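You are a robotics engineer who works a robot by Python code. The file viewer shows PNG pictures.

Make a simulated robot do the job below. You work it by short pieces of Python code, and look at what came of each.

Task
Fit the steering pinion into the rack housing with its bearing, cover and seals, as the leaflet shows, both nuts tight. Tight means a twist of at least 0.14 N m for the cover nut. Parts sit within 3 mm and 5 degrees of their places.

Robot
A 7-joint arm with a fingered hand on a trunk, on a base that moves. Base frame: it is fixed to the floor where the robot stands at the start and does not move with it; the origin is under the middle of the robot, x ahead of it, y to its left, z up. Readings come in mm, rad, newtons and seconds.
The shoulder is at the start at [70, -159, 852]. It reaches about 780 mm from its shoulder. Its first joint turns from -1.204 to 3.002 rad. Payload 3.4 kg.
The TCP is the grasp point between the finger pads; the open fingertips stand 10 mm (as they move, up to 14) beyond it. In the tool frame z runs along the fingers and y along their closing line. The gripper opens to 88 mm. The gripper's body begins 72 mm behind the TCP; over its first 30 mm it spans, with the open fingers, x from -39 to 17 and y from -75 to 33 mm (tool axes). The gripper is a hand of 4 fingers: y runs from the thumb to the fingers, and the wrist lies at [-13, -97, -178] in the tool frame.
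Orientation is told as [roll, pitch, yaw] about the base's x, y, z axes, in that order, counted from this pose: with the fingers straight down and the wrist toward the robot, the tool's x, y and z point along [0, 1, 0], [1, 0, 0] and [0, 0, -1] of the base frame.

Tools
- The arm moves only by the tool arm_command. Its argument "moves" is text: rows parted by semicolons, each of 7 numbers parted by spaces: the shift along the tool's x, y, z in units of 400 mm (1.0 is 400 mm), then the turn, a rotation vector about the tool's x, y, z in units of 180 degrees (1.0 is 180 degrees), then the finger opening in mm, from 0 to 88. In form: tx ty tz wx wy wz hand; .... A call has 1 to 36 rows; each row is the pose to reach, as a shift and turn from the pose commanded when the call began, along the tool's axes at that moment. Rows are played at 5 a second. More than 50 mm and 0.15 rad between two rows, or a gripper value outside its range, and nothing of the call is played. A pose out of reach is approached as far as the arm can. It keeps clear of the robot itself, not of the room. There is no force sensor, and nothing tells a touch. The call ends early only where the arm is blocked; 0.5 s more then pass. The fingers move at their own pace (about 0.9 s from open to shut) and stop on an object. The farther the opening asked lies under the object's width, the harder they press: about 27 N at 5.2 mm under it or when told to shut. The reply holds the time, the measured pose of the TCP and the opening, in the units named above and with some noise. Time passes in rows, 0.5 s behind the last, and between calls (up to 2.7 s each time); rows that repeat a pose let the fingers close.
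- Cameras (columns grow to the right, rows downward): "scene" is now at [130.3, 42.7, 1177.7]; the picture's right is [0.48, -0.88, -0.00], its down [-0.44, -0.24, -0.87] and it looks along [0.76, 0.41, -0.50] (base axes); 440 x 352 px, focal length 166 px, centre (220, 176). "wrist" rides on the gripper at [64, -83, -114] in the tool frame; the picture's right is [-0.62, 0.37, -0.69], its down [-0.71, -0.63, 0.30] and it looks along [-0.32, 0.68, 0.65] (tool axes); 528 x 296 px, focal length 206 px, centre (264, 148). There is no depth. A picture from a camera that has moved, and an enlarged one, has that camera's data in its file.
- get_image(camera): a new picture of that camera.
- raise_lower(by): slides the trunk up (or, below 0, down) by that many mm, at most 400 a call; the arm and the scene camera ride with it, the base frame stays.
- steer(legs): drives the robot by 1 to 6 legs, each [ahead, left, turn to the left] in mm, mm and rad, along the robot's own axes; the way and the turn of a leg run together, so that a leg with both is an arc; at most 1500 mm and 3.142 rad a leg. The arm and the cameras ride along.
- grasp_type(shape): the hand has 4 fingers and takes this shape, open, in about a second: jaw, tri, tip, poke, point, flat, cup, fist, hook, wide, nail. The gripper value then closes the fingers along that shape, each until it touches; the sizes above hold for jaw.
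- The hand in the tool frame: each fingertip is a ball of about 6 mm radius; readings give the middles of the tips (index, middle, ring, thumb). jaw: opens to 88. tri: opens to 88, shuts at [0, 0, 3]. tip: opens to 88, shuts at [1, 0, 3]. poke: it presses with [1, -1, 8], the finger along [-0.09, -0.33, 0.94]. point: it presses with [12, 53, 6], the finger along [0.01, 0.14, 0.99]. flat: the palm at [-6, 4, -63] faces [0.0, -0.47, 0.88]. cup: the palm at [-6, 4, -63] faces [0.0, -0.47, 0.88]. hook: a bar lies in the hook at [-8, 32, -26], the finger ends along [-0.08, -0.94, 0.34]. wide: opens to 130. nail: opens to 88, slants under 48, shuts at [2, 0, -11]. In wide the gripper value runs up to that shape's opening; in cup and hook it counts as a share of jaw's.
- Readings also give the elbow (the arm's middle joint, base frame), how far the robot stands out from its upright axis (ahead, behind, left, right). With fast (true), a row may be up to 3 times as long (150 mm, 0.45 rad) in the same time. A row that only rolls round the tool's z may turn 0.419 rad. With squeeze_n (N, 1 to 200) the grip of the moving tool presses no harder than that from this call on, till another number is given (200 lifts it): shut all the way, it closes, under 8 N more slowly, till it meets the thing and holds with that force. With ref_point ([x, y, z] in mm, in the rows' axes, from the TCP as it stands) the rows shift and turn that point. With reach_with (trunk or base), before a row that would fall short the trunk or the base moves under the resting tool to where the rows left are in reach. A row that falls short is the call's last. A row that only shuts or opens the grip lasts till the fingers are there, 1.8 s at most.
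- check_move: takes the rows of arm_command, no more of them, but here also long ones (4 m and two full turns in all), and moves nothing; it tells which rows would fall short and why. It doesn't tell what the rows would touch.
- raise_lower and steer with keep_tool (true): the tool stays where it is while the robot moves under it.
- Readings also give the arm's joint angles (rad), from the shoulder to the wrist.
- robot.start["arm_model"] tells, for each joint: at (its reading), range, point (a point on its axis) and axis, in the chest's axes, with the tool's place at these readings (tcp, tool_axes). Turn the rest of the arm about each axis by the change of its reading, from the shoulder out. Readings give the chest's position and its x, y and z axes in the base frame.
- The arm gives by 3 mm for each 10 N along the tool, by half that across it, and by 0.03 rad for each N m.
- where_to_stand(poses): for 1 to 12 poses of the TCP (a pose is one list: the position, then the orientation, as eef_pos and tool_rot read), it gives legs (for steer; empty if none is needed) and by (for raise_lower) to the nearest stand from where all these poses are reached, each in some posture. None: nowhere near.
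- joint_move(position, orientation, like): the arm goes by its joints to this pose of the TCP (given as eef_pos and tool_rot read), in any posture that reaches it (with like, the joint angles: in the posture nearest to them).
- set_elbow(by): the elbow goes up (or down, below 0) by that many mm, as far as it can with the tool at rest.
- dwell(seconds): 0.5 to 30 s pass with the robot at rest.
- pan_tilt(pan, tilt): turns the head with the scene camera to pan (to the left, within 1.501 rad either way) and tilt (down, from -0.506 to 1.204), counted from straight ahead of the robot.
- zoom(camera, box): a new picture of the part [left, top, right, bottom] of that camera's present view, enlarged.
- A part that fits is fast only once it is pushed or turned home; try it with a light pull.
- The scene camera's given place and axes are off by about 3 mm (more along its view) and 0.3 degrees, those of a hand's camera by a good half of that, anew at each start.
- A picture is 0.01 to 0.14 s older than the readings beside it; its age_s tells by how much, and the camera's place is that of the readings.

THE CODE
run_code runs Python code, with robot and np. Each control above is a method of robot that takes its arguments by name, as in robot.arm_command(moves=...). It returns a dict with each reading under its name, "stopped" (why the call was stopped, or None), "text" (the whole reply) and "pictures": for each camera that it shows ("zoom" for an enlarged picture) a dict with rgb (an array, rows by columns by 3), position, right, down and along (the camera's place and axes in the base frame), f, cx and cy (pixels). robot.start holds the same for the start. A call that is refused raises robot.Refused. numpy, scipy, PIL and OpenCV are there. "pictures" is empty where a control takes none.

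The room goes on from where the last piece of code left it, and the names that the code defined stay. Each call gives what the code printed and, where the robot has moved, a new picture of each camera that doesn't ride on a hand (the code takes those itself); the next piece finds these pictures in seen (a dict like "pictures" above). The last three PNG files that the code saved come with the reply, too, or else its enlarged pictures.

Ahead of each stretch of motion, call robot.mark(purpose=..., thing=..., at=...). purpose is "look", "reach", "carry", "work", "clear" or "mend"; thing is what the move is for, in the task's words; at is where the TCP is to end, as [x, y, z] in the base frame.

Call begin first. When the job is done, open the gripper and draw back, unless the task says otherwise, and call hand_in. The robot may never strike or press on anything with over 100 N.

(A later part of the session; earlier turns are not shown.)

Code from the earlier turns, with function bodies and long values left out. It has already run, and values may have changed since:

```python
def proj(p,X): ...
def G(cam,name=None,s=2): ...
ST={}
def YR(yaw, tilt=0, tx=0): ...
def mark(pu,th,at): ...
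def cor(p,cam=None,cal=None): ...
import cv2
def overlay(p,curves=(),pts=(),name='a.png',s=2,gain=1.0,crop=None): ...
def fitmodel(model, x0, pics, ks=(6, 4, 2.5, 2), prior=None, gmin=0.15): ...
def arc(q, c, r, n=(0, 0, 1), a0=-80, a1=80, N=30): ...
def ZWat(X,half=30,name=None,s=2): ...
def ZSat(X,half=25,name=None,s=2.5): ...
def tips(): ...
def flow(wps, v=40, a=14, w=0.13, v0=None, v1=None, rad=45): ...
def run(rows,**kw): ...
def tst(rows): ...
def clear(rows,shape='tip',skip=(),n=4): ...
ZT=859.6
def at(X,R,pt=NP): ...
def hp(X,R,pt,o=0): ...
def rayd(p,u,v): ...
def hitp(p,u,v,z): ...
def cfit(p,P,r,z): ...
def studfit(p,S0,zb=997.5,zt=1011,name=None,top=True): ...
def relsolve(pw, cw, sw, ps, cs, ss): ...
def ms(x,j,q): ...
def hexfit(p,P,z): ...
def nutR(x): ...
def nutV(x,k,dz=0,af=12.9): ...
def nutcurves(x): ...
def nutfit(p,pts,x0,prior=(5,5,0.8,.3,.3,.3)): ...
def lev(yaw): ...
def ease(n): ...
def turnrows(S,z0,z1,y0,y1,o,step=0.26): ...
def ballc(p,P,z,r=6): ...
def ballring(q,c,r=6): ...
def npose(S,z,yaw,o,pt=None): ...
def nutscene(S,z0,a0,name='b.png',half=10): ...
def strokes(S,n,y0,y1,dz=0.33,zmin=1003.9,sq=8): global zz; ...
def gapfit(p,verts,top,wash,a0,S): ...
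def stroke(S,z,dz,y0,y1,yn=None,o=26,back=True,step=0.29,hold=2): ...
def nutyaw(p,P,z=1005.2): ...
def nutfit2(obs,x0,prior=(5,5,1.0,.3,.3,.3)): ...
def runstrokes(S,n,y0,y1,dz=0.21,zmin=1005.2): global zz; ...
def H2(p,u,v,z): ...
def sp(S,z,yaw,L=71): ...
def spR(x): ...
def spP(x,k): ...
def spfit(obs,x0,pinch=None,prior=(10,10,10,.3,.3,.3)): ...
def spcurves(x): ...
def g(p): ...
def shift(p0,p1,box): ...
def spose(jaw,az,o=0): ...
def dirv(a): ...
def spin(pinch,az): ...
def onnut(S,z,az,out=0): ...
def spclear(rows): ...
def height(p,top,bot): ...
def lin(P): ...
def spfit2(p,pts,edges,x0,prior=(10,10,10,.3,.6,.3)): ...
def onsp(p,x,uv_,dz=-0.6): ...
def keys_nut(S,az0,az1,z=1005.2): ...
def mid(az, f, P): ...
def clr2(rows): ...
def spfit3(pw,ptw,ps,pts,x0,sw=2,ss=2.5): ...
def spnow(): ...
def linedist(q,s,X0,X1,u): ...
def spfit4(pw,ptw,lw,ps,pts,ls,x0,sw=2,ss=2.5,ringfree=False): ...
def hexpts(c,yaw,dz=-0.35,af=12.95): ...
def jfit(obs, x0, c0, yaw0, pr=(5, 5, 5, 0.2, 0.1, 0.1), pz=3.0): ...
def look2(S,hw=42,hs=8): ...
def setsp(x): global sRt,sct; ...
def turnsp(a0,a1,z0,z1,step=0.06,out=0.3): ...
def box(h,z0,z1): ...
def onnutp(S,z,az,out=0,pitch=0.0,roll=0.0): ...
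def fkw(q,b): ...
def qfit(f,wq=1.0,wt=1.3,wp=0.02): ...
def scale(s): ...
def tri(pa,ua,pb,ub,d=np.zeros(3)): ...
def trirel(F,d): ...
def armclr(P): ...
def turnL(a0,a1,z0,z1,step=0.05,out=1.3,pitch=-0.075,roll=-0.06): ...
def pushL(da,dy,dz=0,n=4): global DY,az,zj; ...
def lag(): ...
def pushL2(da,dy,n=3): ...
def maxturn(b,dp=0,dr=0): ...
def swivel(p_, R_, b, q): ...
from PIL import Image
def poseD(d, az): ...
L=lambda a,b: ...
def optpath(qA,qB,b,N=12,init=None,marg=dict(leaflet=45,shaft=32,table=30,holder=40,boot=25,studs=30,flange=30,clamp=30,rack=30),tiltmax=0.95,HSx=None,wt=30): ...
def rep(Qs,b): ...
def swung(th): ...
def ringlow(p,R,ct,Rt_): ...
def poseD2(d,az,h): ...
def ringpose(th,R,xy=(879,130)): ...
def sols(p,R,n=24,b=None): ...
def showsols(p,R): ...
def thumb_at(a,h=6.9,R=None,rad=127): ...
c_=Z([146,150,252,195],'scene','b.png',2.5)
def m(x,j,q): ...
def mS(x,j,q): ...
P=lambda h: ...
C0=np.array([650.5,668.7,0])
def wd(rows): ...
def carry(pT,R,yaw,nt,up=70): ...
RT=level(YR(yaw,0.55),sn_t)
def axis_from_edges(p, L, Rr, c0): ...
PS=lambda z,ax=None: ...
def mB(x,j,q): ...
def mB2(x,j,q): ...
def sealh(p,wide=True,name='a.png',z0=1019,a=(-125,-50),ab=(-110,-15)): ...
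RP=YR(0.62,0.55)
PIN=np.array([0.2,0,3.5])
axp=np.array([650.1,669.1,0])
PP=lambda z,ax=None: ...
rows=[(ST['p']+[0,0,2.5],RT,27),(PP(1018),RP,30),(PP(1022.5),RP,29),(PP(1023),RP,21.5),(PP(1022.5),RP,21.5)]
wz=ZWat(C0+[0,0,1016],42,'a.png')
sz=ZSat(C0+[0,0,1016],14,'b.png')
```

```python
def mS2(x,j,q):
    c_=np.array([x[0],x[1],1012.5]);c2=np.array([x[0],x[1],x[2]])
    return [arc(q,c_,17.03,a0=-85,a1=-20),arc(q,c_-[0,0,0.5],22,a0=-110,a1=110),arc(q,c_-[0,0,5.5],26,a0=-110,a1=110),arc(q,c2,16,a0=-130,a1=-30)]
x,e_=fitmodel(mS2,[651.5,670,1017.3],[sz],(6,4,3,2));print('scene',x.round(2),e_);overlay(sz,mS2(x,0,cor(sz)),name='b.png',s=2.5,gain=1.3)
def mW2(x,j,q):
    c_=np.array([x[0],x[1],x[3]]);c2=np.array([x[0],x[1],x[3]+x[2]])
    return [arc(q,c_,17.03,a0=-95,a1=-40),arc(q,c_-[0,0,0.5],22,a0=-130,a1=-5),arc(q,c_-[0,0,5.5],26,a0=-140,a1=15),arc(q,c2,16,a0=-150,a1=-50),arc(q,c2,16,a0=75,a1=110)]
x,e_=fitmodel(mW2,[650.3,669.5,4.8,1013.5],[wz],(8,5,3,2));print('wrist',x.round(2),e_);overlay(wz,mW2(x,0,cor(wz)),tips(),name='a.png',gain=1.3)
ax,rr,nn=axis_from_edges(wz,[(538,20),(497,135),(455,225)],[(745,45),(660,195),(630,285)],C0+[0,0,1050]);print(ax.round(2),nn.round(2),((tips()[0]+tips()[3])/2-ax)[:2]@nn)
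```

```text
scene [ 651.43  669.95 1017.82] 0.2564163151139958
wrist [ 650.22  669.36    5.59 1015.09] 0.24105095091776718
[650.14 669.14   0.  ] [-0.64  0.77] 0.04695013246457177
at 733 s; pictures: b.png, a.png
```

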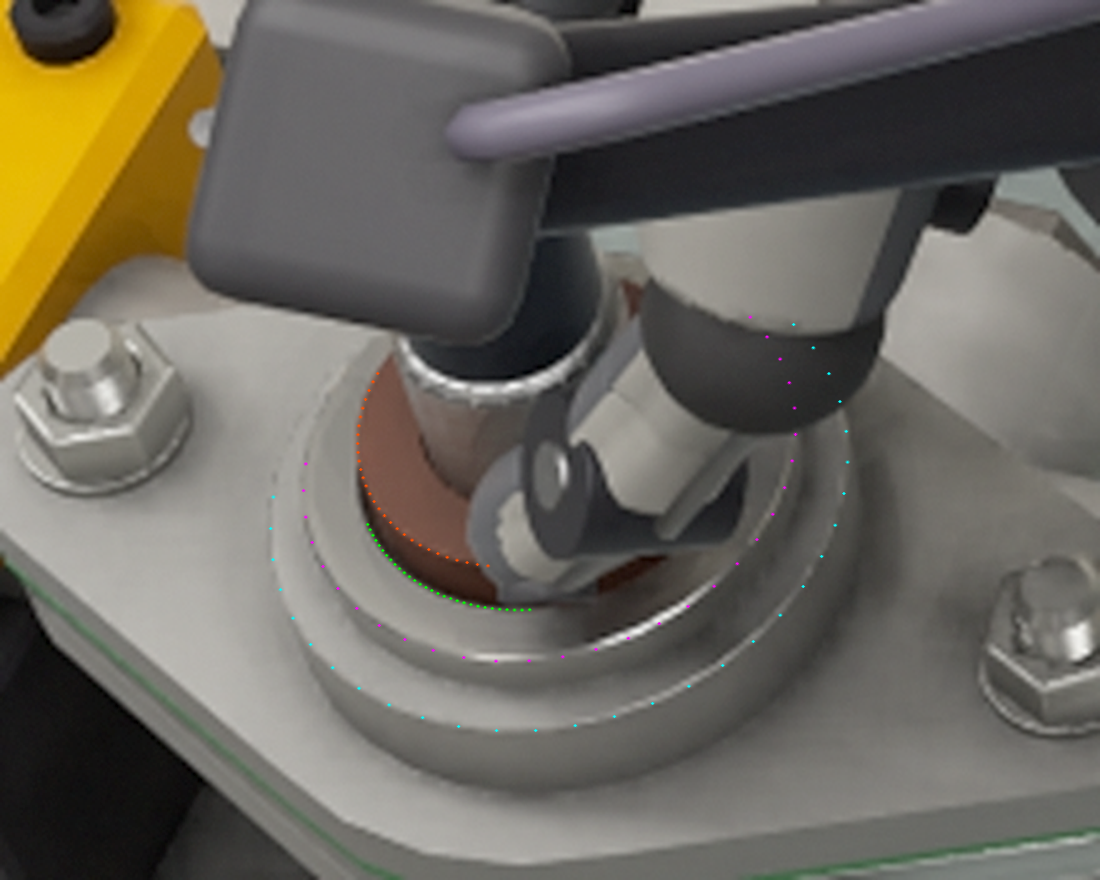

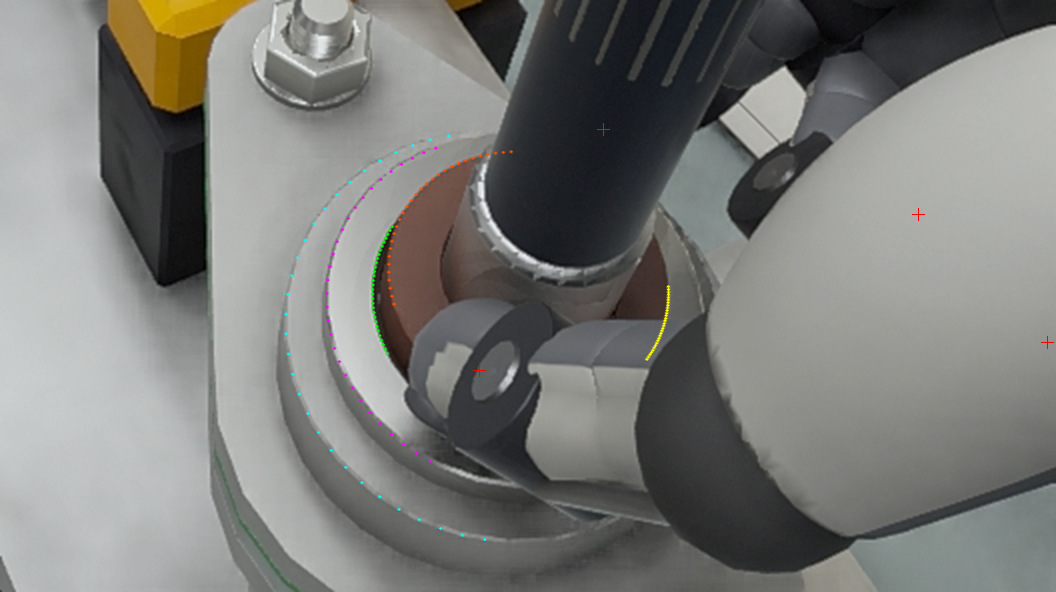

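```python
axp=np.array([650.2,669.3,0])
rows=[(PP(z),RP,20.3) for z in (1022,1021,1018,1015,1012,1009,1007,1006,1006)]
r=run(rows,squeeze_n=27)
wz=ZWat(C0+[0,0,1016],42,'a.png');sz=ZSat(C0+[0,0,1016],14,'b.png');print(tips().round(1))
x,e_=fitmodel(mS2,[651.5,670,1014.5],[sz],(6,4,3,2));print('scene',x.round(2),e_)
```

```text
t 735.1 stop None eef [653.4, 665.3, 1022.1] [0.557, -0.01, 0.622] cam-derived [ 652.8  665.3 1023. ] [ 0.5564 -0.0111  0.6233] 
 cmd [ 651.4  667.7 1014.9] [0.55 0.   0.62] w 21.4 [[0.7, 13.1, 2.1], [-6.9, -1.8, -44.7], [-21.1, -5.9, -51.5], [2.0, -13.8, 2.2]] 
 q [1.936, 1.072, 1.428, 2.44, 1.136, 1.031, -1.326] elbow [743.5, 253.6, 1162.4] chest z 1109.8
[[ 661.   676.7 1013.5]
 [ 666.9  642.8 1049.4]
 [ 672.7  627.7 1047.8]
 [ 638.5  662.  1014. ]]
scene [ 651.38  670.04 1016.15] 0.2565174208161336
at 735 s; pictures: scene, a.png, b.png
```

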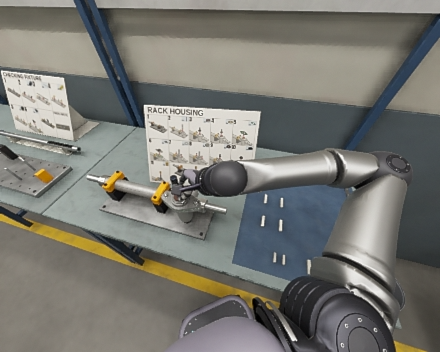

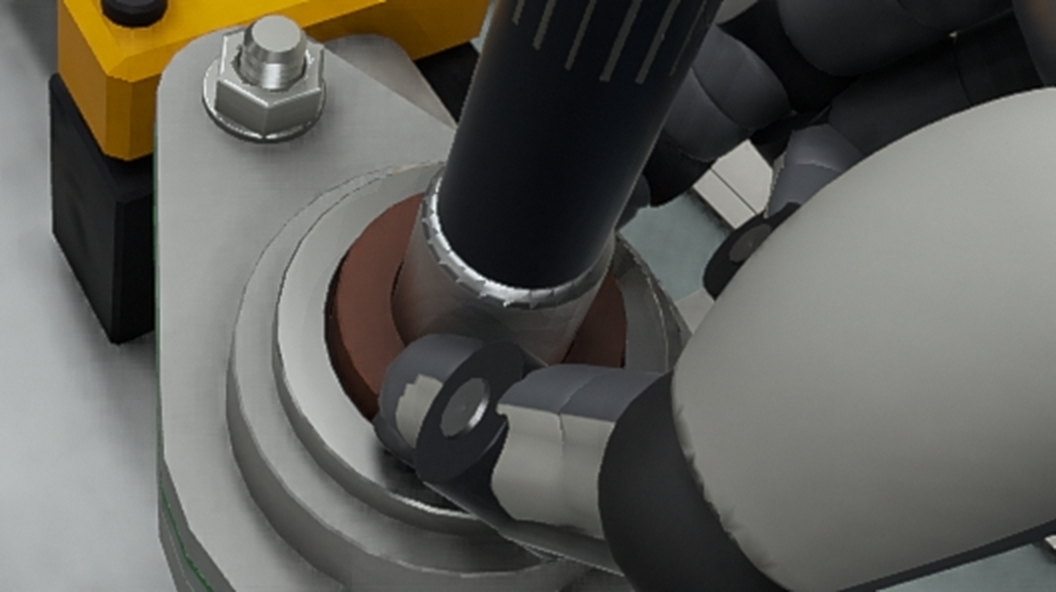

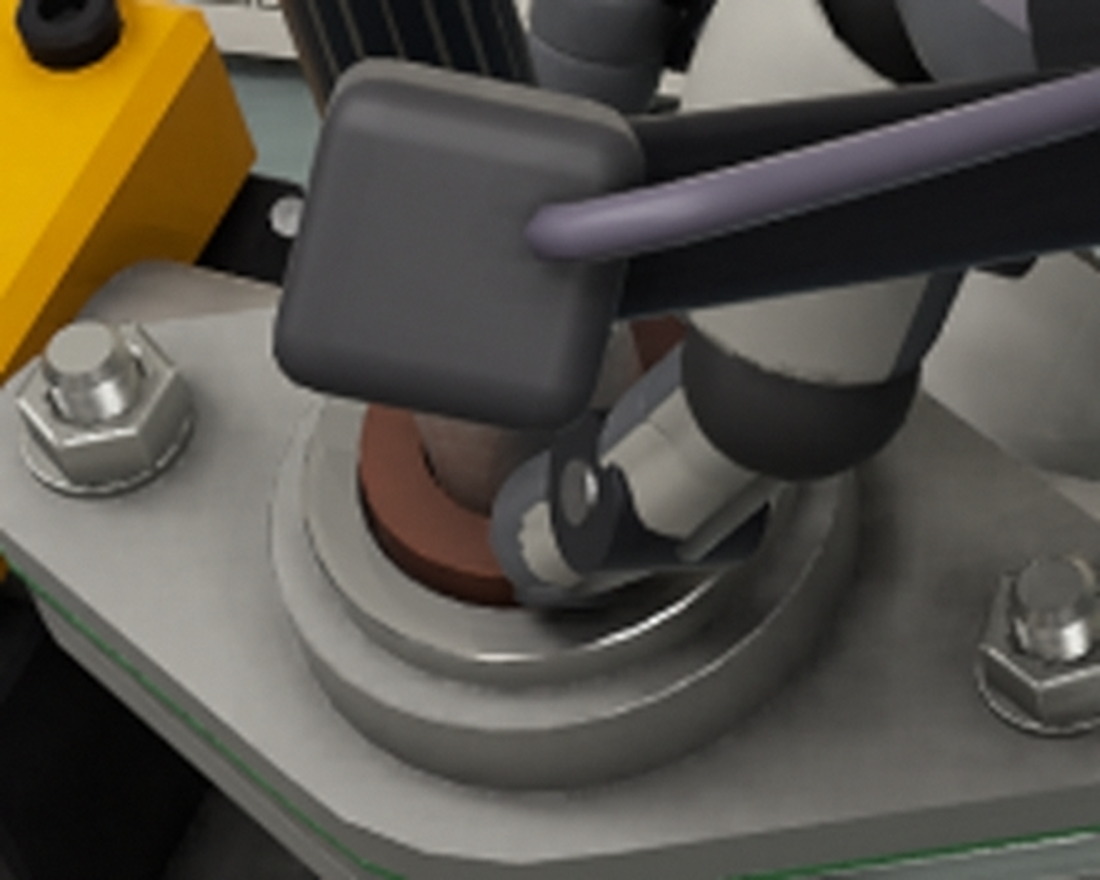

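```python
print(type(c_),c_['rgb'].shape)
u0=proj(cor(c_),np.array([651.4,670,1012.5]));print(u0)
im=c_['rgb'][int(u0[1])-45:int(u0[1])+45,int(u0[0])-55:int(u0[0])+55]
big=np.array(Image.fromarray(im).resize((1100,900),Image.BICUBIC)).astype(float);big=np.clip((big-30)*1.6,0,255).astype(np.uint8)
Image.fromarray(big).save('a.png')
big=np.ascontiguousarray(big);q=cor(c_)
for r_,dz,col in [(17.03,0,(0,255,0)),(22,0.5,(0,255,0)),(16.1,4,(255,0,0)),(16.1,6,(255,255,0)),(16.1,8,(0,255,255))]:
    for xy in proj(q,arc(q,np.array([651.4,670,1012.5-dz]),r_,a0=70,a1=290,N=50)):
        cv2.circle(big,(int((xy[0]-int(u0[0])+55)*10),int((xy[1]-int(u0[1])+45)*10)),2,col,-1)
Image.fromarray(big).save('b.png')
```

```text
<class 'dict'> (352, 440, 3)
[140.48133017 274.98172336]
at 735 s; pictures: a.png, b.png
```

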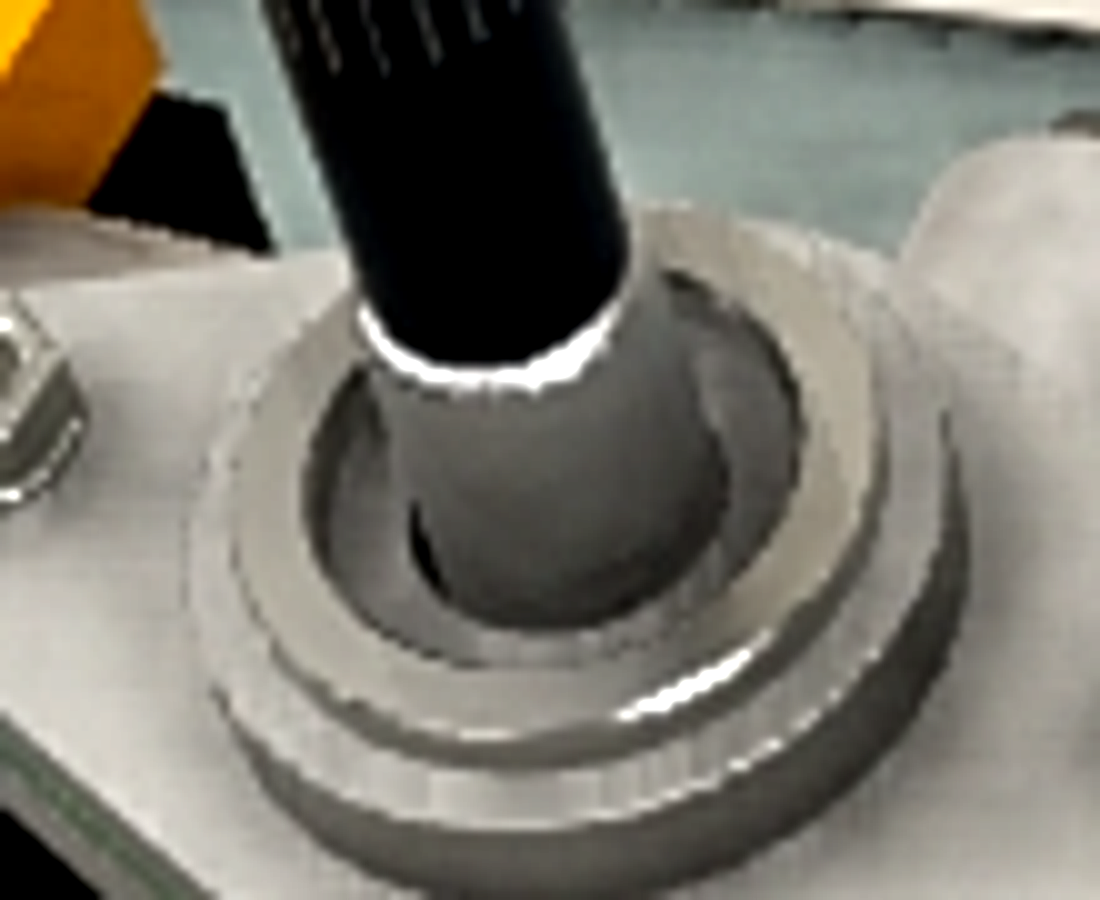

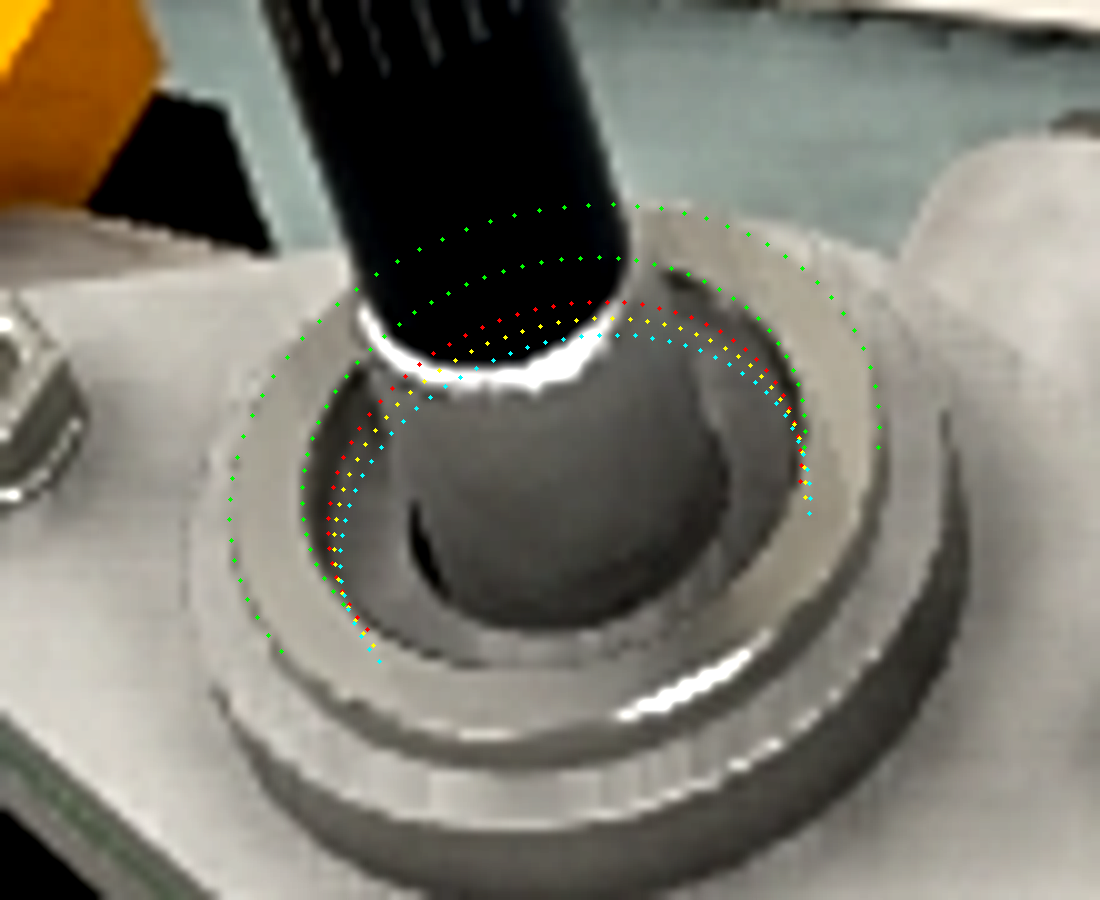

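```python
def m3(x,j,q):
    c=np.array([x[0],x[1],1012.5]);return [arc(q,c,17.03,a0=-130,a1=130,N=50),arc(q,c-[0,0,0.5],22,a0=-110,a1=110),arc(q,c-[0,0,5.5],26,a0=-100,a1=100),arc(q,c-[0,0,x[2]],x[3],a0=-95,a1=95,N=40)]
for d0 in (4,6):
    x,e_=fitmodel(m3,[651.4,670,d0,11],[c_],(2.5,2,1.5,1.5));print(x.round(2),e_)
big=np.ascontiguousarray(np.clip((np.array(Image.fromarray(im).resize((1100,900),Image.BICUBIC)).astype(float)-30)*1.6,0,255).astype(np.uint8))
for C in m3(x,0,q):
    for xy in proj(q,C): cv2.circle(big,(int((xy[0]-int(u0[0])+55)*10),int((xy[1]-int(u0[1])+45)*10)),2,(0,255,0),-1)
Image.fromarray(big).save('b.png')
xs_,e_=fitmodel(mS2,[651.5,670,1016],[sz],(6,4,3,2));overlay(sz,mS2(xs_,0,cor(sz)),name='a.png',s=2.5,gain=1.3)
xw_,e_=fitmodel(mW2,[649,671.5,3.6,1006],[wz],(10,8,5,3,2));print('wrist',xw_.round(2),e_);overlay(wz,mW2(xw_,0,cor(wz)),tips(),name='c.png',gain=1.3)
```

```text
[651.34 669.94   4.54  11.04] 0.18264229414940225
[651.34 669.94   4.56  11.04] 0.18930348601580071
wrist [ 648.51  671.84    4.17 1005.76] 0.2852784132638925
at 735 s; pictures: b.png, a.png, c.png
```

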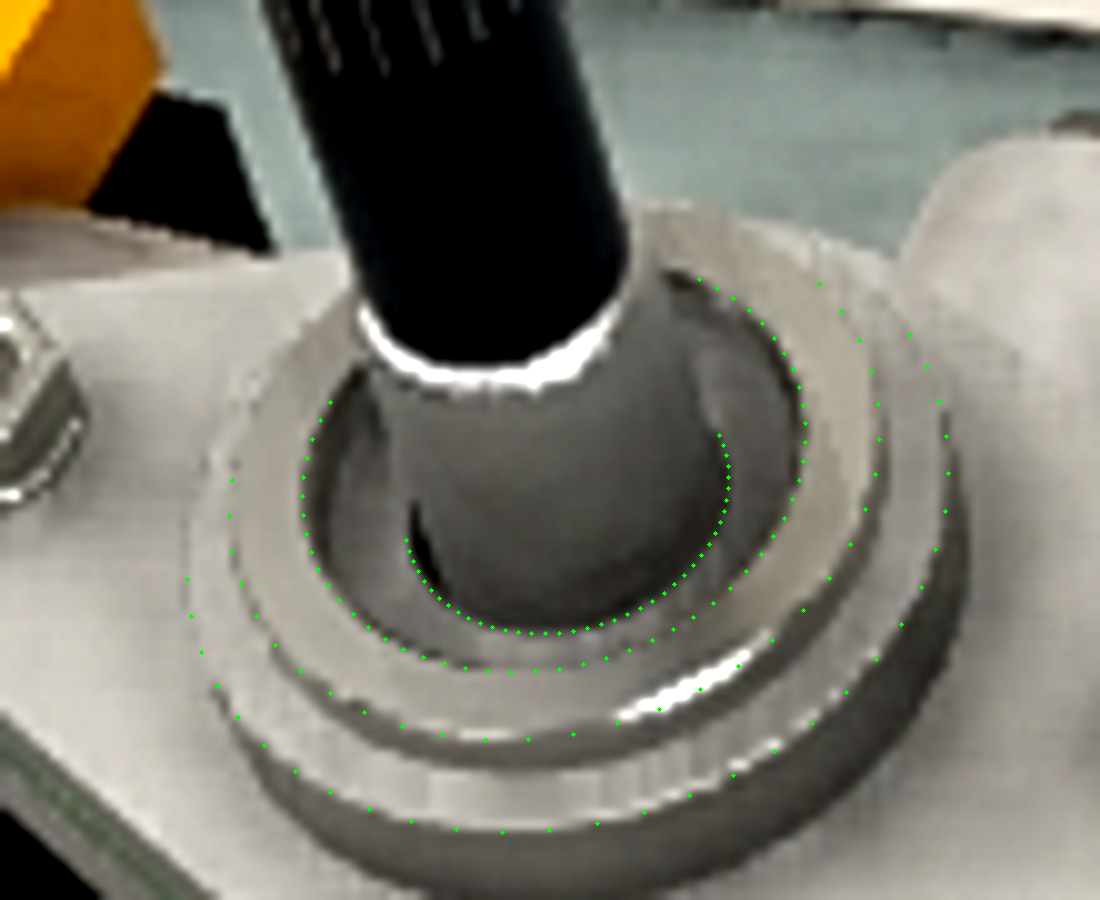

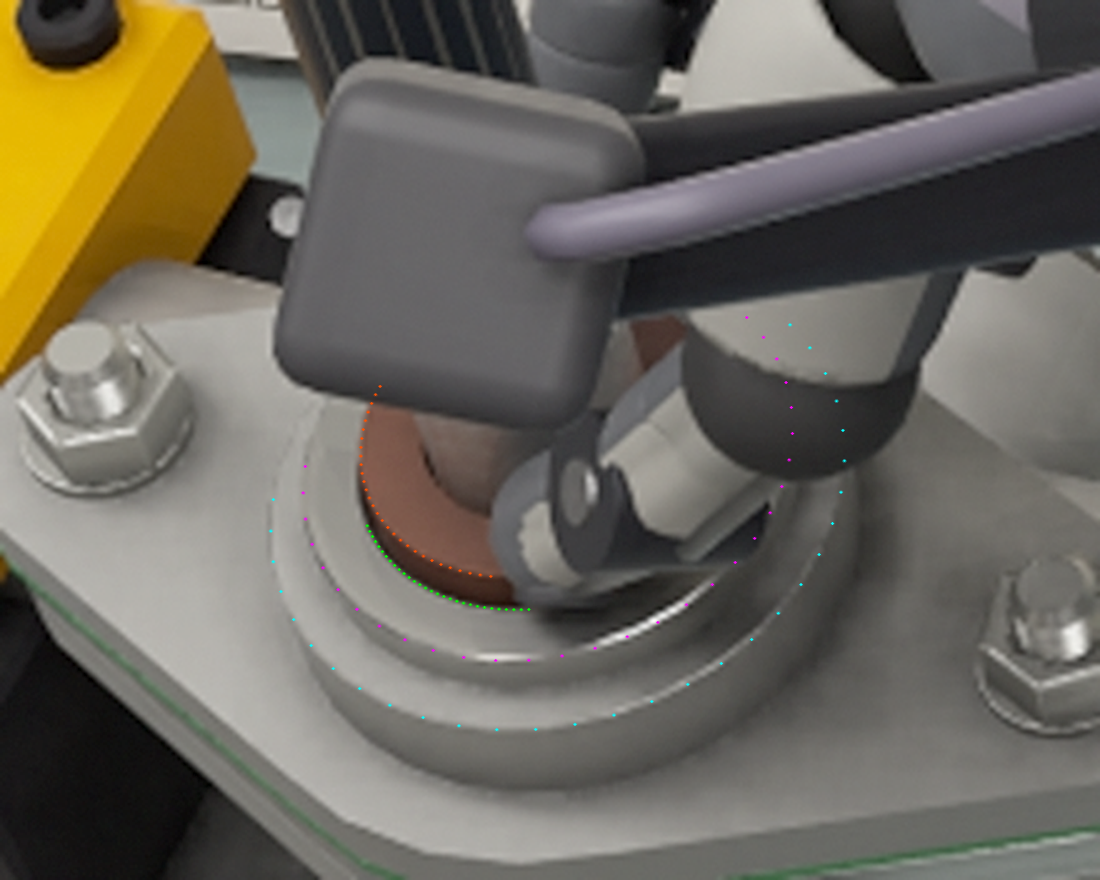

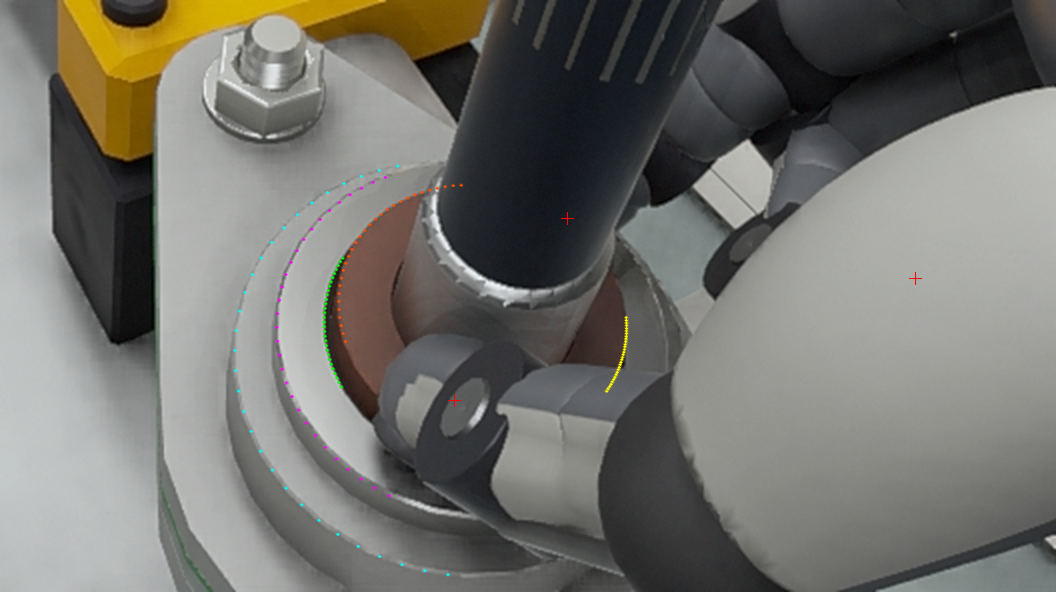

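```python
xh=RP[:,0].copy();xh[2]=0;xh/=np.linalg.norm(xh)
rows=[(PP(1004,axp+1*xh),RP,24),(PP(1002.5,axp+2*xh),RP,24),(PP(1002,axp+2*xh),RP,24)]
r=run(rows,squeeze_n=27)
wz=ZWat(C0+[0,0,1010],42,'a.png');sz=ZSat(C0+[0,0,1016],14,'b.png');print(tips().round(1))
x,e_=fitmodel(mS2,[651.5,670,1016],[sz],(6,4,3,2));print('scene',x.round(2),e_)
xw_,e_=fitmodel(mW2,[648,672.5,3.6,1002],[wz],(10,8,5,3,2));print('wrist',xw_.round(2),e_)
```

```text
!! t: 736.3
eef_pos: [653.2, 665.6, 1022.3]
tool_rot: [0.56, -0.015, 0.622]
gripper_width: 23.3
shape: tip
fingertips: [[0.4, 14.0, 2.3], [-6.8, -3.0, -39.7], [-20.8, -5.9, -45.7], [2.0, -13.8, 2.2]]
joint angles: [1.934, 1.065, 1.426, 2.44, 1.124, 1.031, -1.314]
elbow: [742.0, 257.4, 1160.5]
joints allow a turn about the tool's z of: [5.76, -0.698]
trunk travel left (down, up): [-731.0, 109.0]
robot x, y, heading: [322.3, 413.5, 0.695]
stands out: [450.0, 247.0, 263.0, 457.0]
chest position: [324.7, 408.7, 1108.9]
chest axes: [[0.7681, 0.6403, 0.0028], [-0.6403, 0.7681, 0.0036], [0.0001, -0.0045, 1.0]]
head pan, tilt: [-0.351, 0.85]
t 736.3 stop None eef [653.2, 665.6, 1022.3] [0.56, -0.015, 0.622] cam-derived [ 652.4  664.5 1023.4] [ 0.5601 -0.0141  0.6204] 
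 cmd [ 652.8  665.  1022.8] [ 0.56   -0.0146  0.6212] w 23.3 [[0.4, 14.0, 2.3], [-6.8, -3.0, -39.7], [-20.8, -5.9, -45.7], [2.0, -13.8, 2.2]] 
 q [1.934, 1.065, 1.426, 2.44, 1.124, 1.031, -1.314] elbow [742.0, 257.4, 1160.5] chest z 1108.9
[[ 663.3  674.5 1021.3]
 [ 665.6  641.2 1052.8]
 [ 672.1  627.3 1050.4]
 [ 639.9  659.3 1021.8]]
scene [ 651.32  669.93 1016.12] 0.24471004894544215
wrist [ 646.35  669.72   -4.78 1010.8 ] 0.19964146949007872
at 736 s; pictures: scene, a.png, b.png
```

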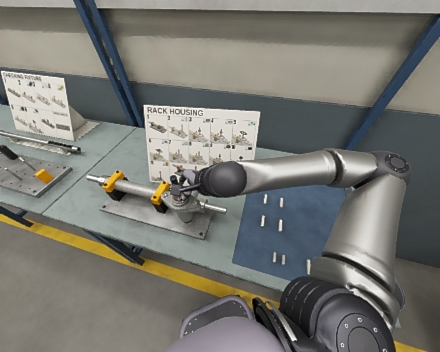

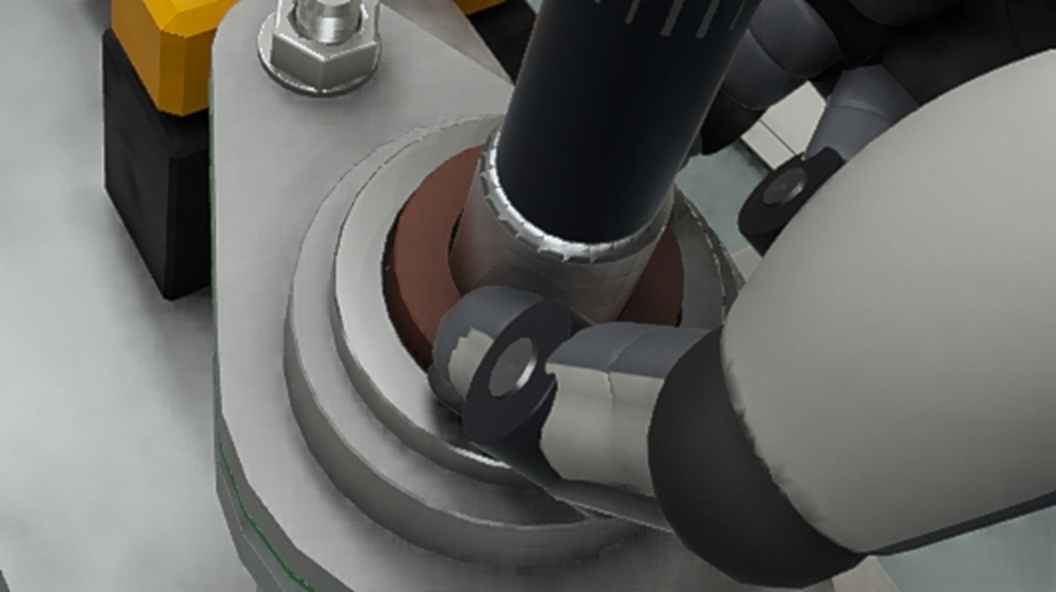

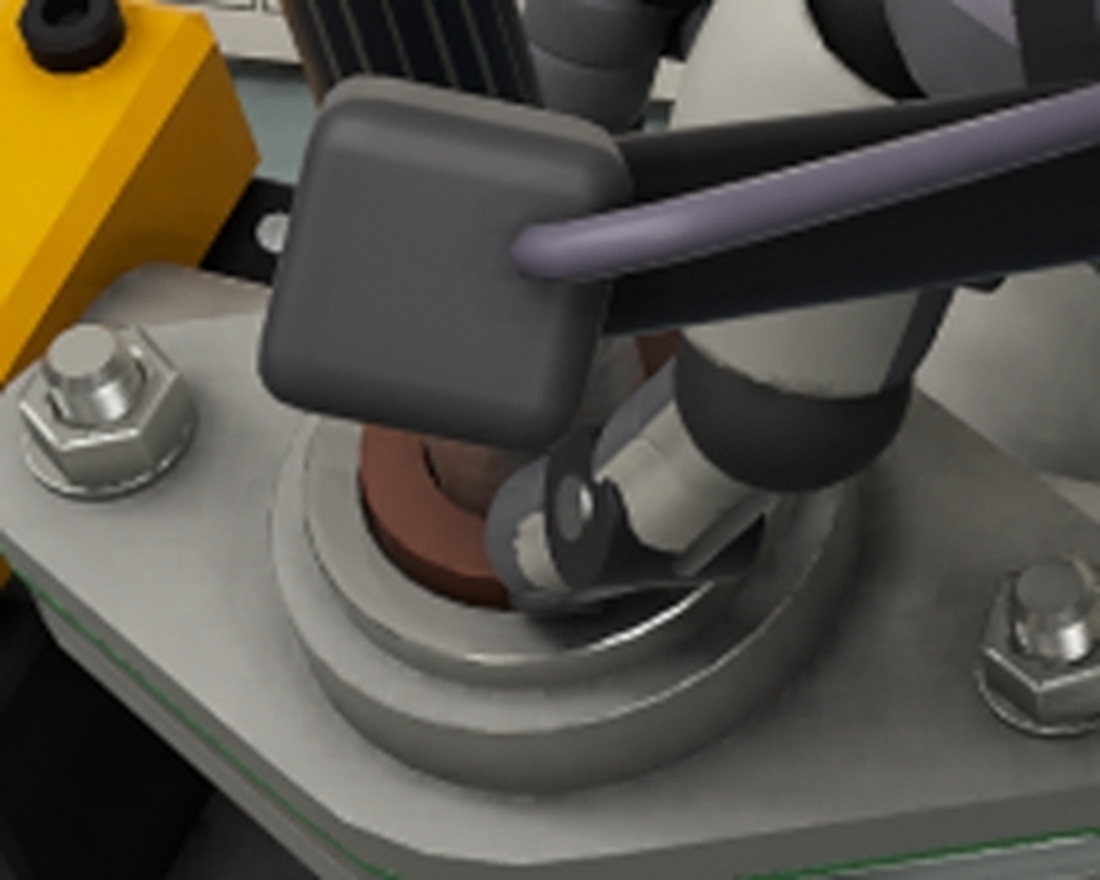

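```python
ST['p'],ST['R'],ST['o']=rows[-1]
rows=[(PP(1009),RP,24),(PP(1017),RP,28),(PP(1024,axp-3*xh),RP,34),(PP(1033,axp-16*xh),RP,38),(PP(1042,axp-32*xh+[8,4,0]),RP,40)]
print(clear(rows[2:],'tip',n=3),wd(rows),tst(rows))
mark('clear','oil seal',rows[-1][0])
r=run(rows,squeeze_n=27)
wz=ZWat(C0+[0,0,1016],42,'a.png');sz=ZSat(C0+[0,0,1016],14,'b.png');s=G('scene','s.png',2.5)
```

```text
[(6.0, 'shaft', 'ttip', 0), (29.1, 'studs', 'ttip', 1), (34.4, 'flange', 'itip', 0)] 251 every row is in reach
t 737.9 stop None eef [678.4, 646.2, 1047.9] [0.552, 0.001, 0.625] cam-derived [ 677.8  646.3 1047.5] [0.5497 0.001  0.6249] 
 cmd [ 678.   645.6 1050.9] [0.55 0.   0.62] w 39.9 [[0.6, 26.6, 3.5], [-6.8, -3.0, -39.7], [-20.8, -5.9, -45.7], [-1.7, -26.7, 2.0]] 
 q [2.011, 1.178, 1.45, 2.4, 1.323, 1.028, -1.517] elbow [730.9, 222.4, 1161.9] chest z 1110.6
at 738 s; pictures: scene, a.png, b.png, s.png
```

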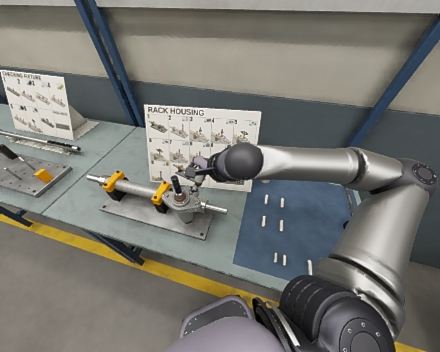

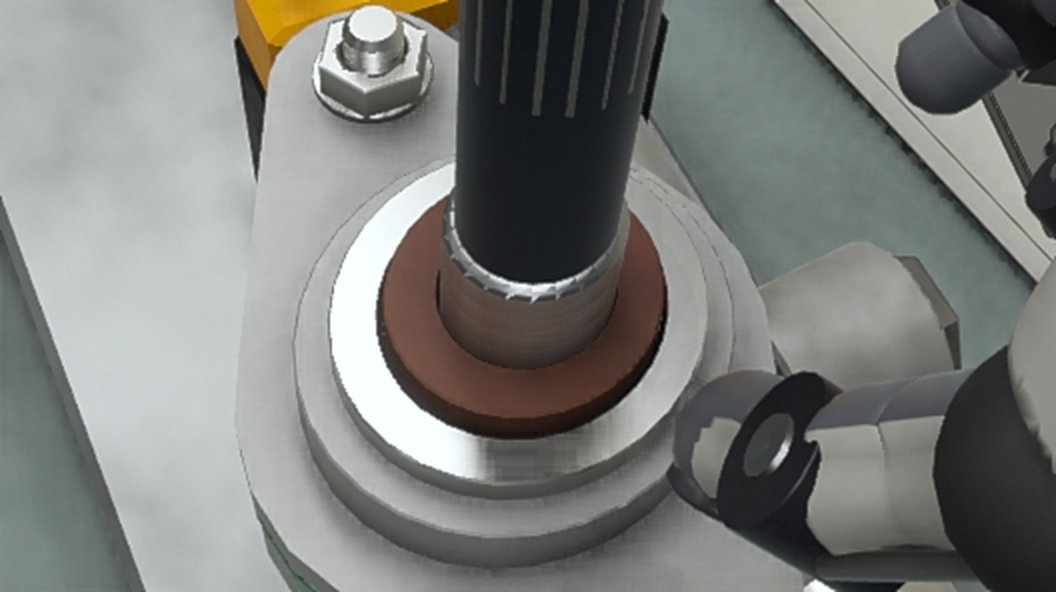

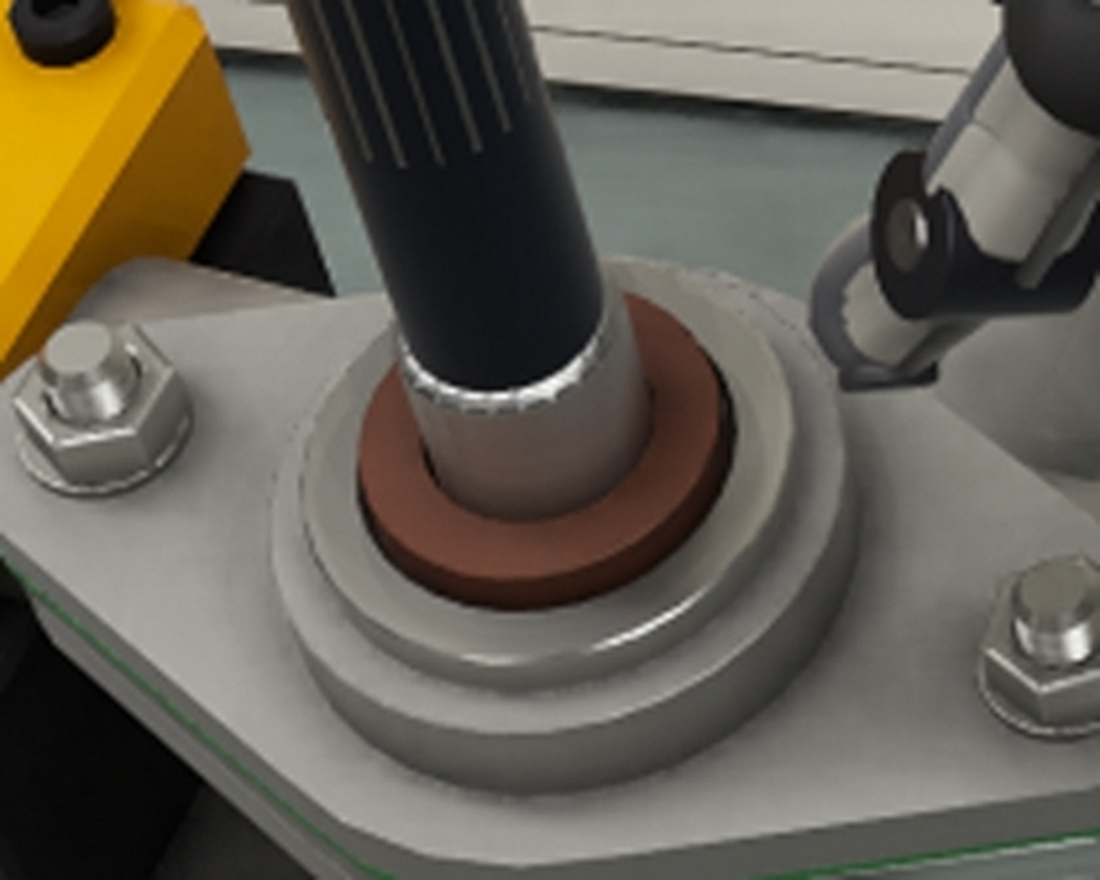

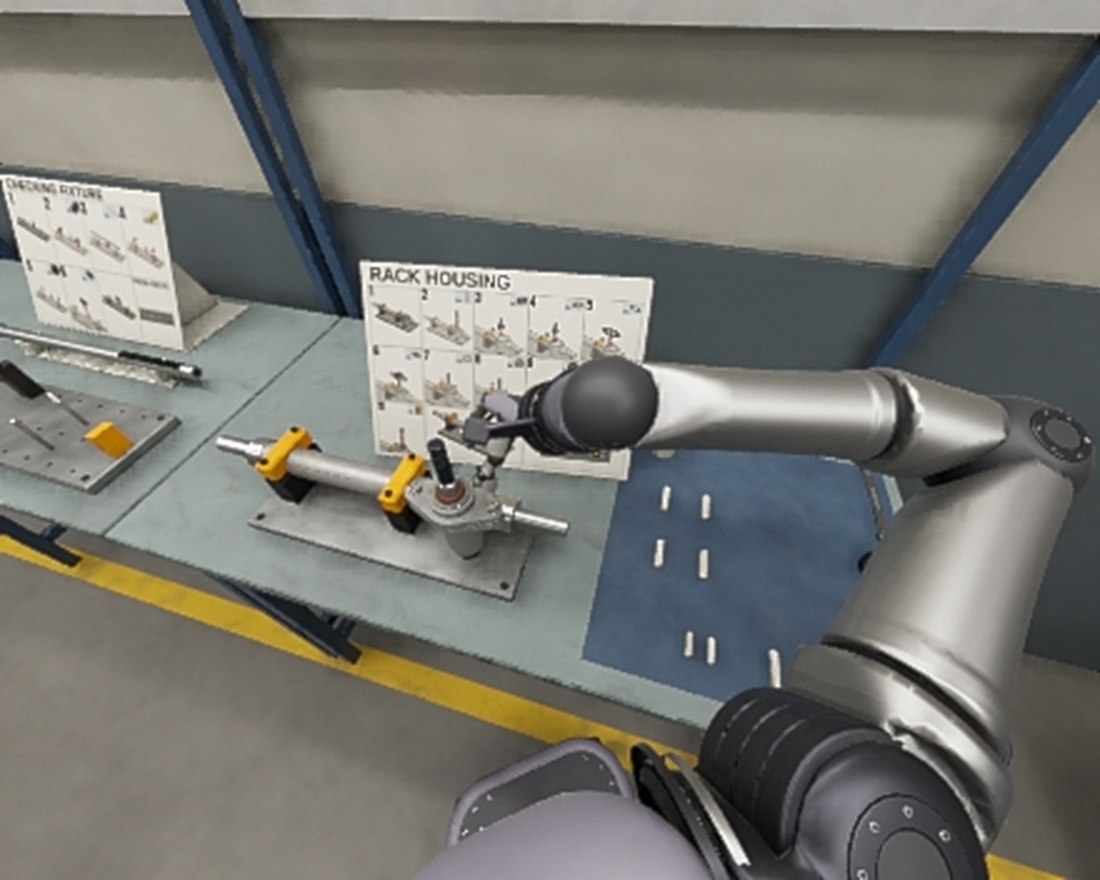

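```python
def mS3(x,j,q):
    c=np.array([x[0],x[1],1012.5]);c2=np.array([x[0],x[1],x[2]]);n=np.array([x[3],x[4],1]);n/=np.linalg.norm(n)
    return [arc(q,c,17.03,a0=-100,a1=100),arc(q,c-[0,0,0.5],22,a0=-110,a1=110),arc(q,c-[0,0,5.5],26,a0=-110,a1=110),arc(q,c2,16,n,a0=-135,a1=135,N=50)]
x,e_=fitmodel(mS3,[651.4,670,1016.1,0,0],[sz],(5,4,3,2));print('seal',x.round(3),e_)
BO=np.array([812.5,131,ZT]);RB=YR(-0.9,0.55);pB=at(BO+[0,0,40],RB,PIN)
rows=flow([([790,520,1040],YR(0.25,0.55),50),([850,300,985],YR(-0.45,0.55),68),(pB+[8,25,14],RB,68),(pB,RB,68)],v=42,a=13,w=0.135,rad=80)
print(len(rows),wd(rows),tst(rows),clear(rows,'tip',n=4))
```

```text
seal [ 651.339  670.178 1016.282   -0.006   -0.005] 0.24320708355627604
17 239 every row is in reach [(17.7, 'boot', 'ttip', 16), (30.8, 'studs', 'ttip', 0), (34.0, 'shaft', 'ttip', 0), (34.9, 'table', 'ttip', 16)]
at 738 s; pictures: scene
```

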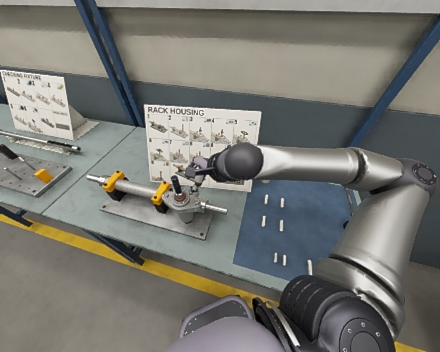

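```python
rows=flow([([800,530,1040],YR(0.3,0.55),50),([860,300,985],YR(-0.45,0.55),68),(pB+[8,25,14],RB,68),(pB,RB,68)],v=42,a=13,w=0.135,rad=80)
print(len(rows),wd(rows),tst(rows),clear(rows,'tip',n=4))
mark('reach','dust boot',at(BO+[0,0,7],RB,PIN))
r=run(rows)
wz=ZWat(BO+[0,0,14],50,'a.png');sz=ZSat(BO+[0,0,14],18,'b.png')
```

```text
17 250 every row is in reach [(17.7, 'boot', 'ttip', 16), (31.0, 'studs', 'ttip', 0), (33.9, 'shaft', 'ttip', 0), (34.9, 'table', 'ttip', 16)]
t 743.1 stop None eef [811.2, 131.5, 901.6] [0.55, -0.002, -0.897] cam-derived [809.9 130.5 902. ] [ 0.5509 -0.0023 -0.8967] 
 cmd [810.9 129.8 902.5] [ 0.55 -0.   -0.9 ] w 67.9 [[0.3, 39.9, 3.1], [-6.8, -3.0, -39.7], [-20.8, -5.9, -45.7], [0.2, -39.9, 2.7]] 
 q [0.661, 2.559, 1.491, 2.342, 0.051, 0.45, -0.127] elbow [490.1, 112.7, 1277.6] chest z 1106.5
at 743 s; pictures: scene, a.png, b.png
```

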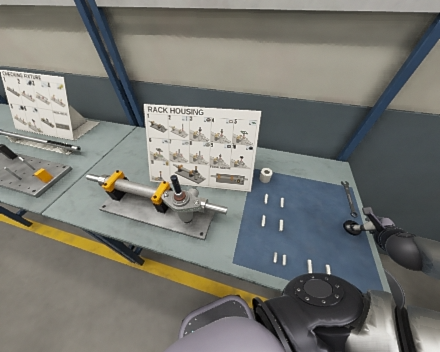

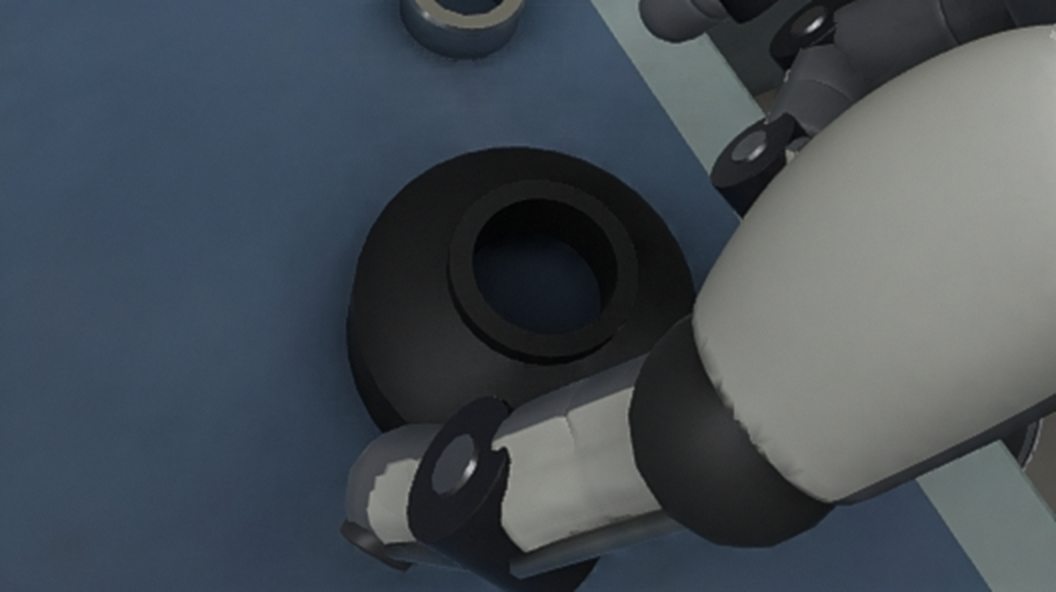

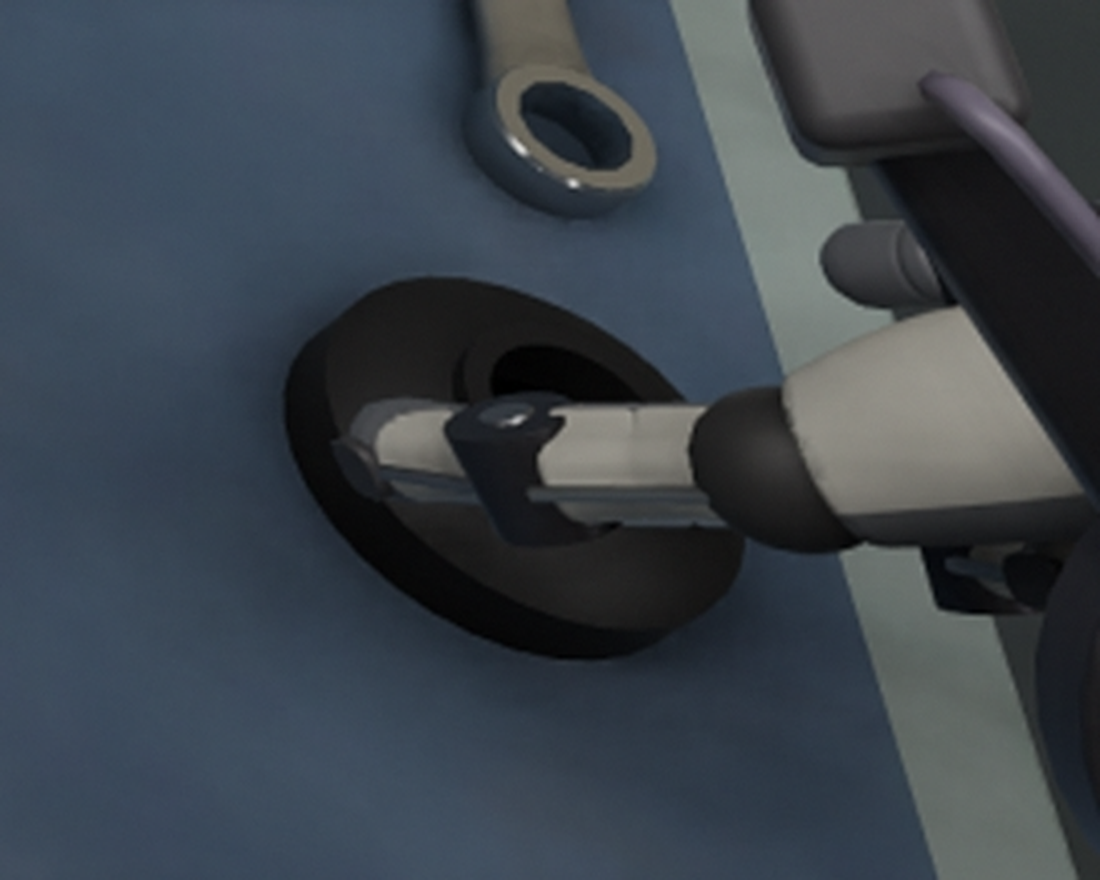

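```python
def gam(p,g=2.2):
    q=dict(p);q['rgb']=(255*(p['rgb']/255.)**(1/g)).astype(np.uint8);return q
def mBo(x,j,q):
    # x: wrist centre, scene centre, skirt r, skirt h, neck R, neck r, top h, neck foot h
    c=np.array([x[0],x[1],ZT]) if j==0 else np.array([x[2],x[3],ZT]);up=lambda h:c+[0,0,h]
    if j==0: return [arc(q,up(0),x[4],a0=-85,a1=-35),arc(q,up(x[5]),x[4],a0=100,a1=310,N=60),arc(q,up(x[8]),x[6],a0=-180,a1=180,N=50),arc(q,up(x[8]),x[7],a0=-180,a1=180,N=50),arc(q,up(x[9]),x[6],a0=-60,a1=40)]
    return [arc(q,up(0),x[4],a0=-80,a1=80,N=40),arc(q,up(x[5]),x[4],a0=0,a1=100),arc(q,up(x[5]),x[4],a0=175,a1=290),arc(q,up(x[8]),x[7],a0=180,a1=260)]
cw0=hitp(wz,543,266,ZT+21);print(cw0.round(1))
xb,e_=fitmodel(mBo,[cw0[0],cw0[1],812.5,131,26,8,13,10,21,17],[gam(wz),gam(sz)],(10,8,5,3,2));print(xb.round(2),e_)
overlay(gam(wz),mBo(xb,0,cor(wz)),tips(),name='a.png');overlay(gam(sz),mBo(xb,1,cor(sz)),name='b.png',s=2.5)
```

```text
[813.3 129.8 880.6]
[813.68 129.13 812.75 131.11  25.59  10.51  13.67  10.39  20.5   17.91] 0.24224145175163367
at 743 s; pictures: a.png, b.png
```

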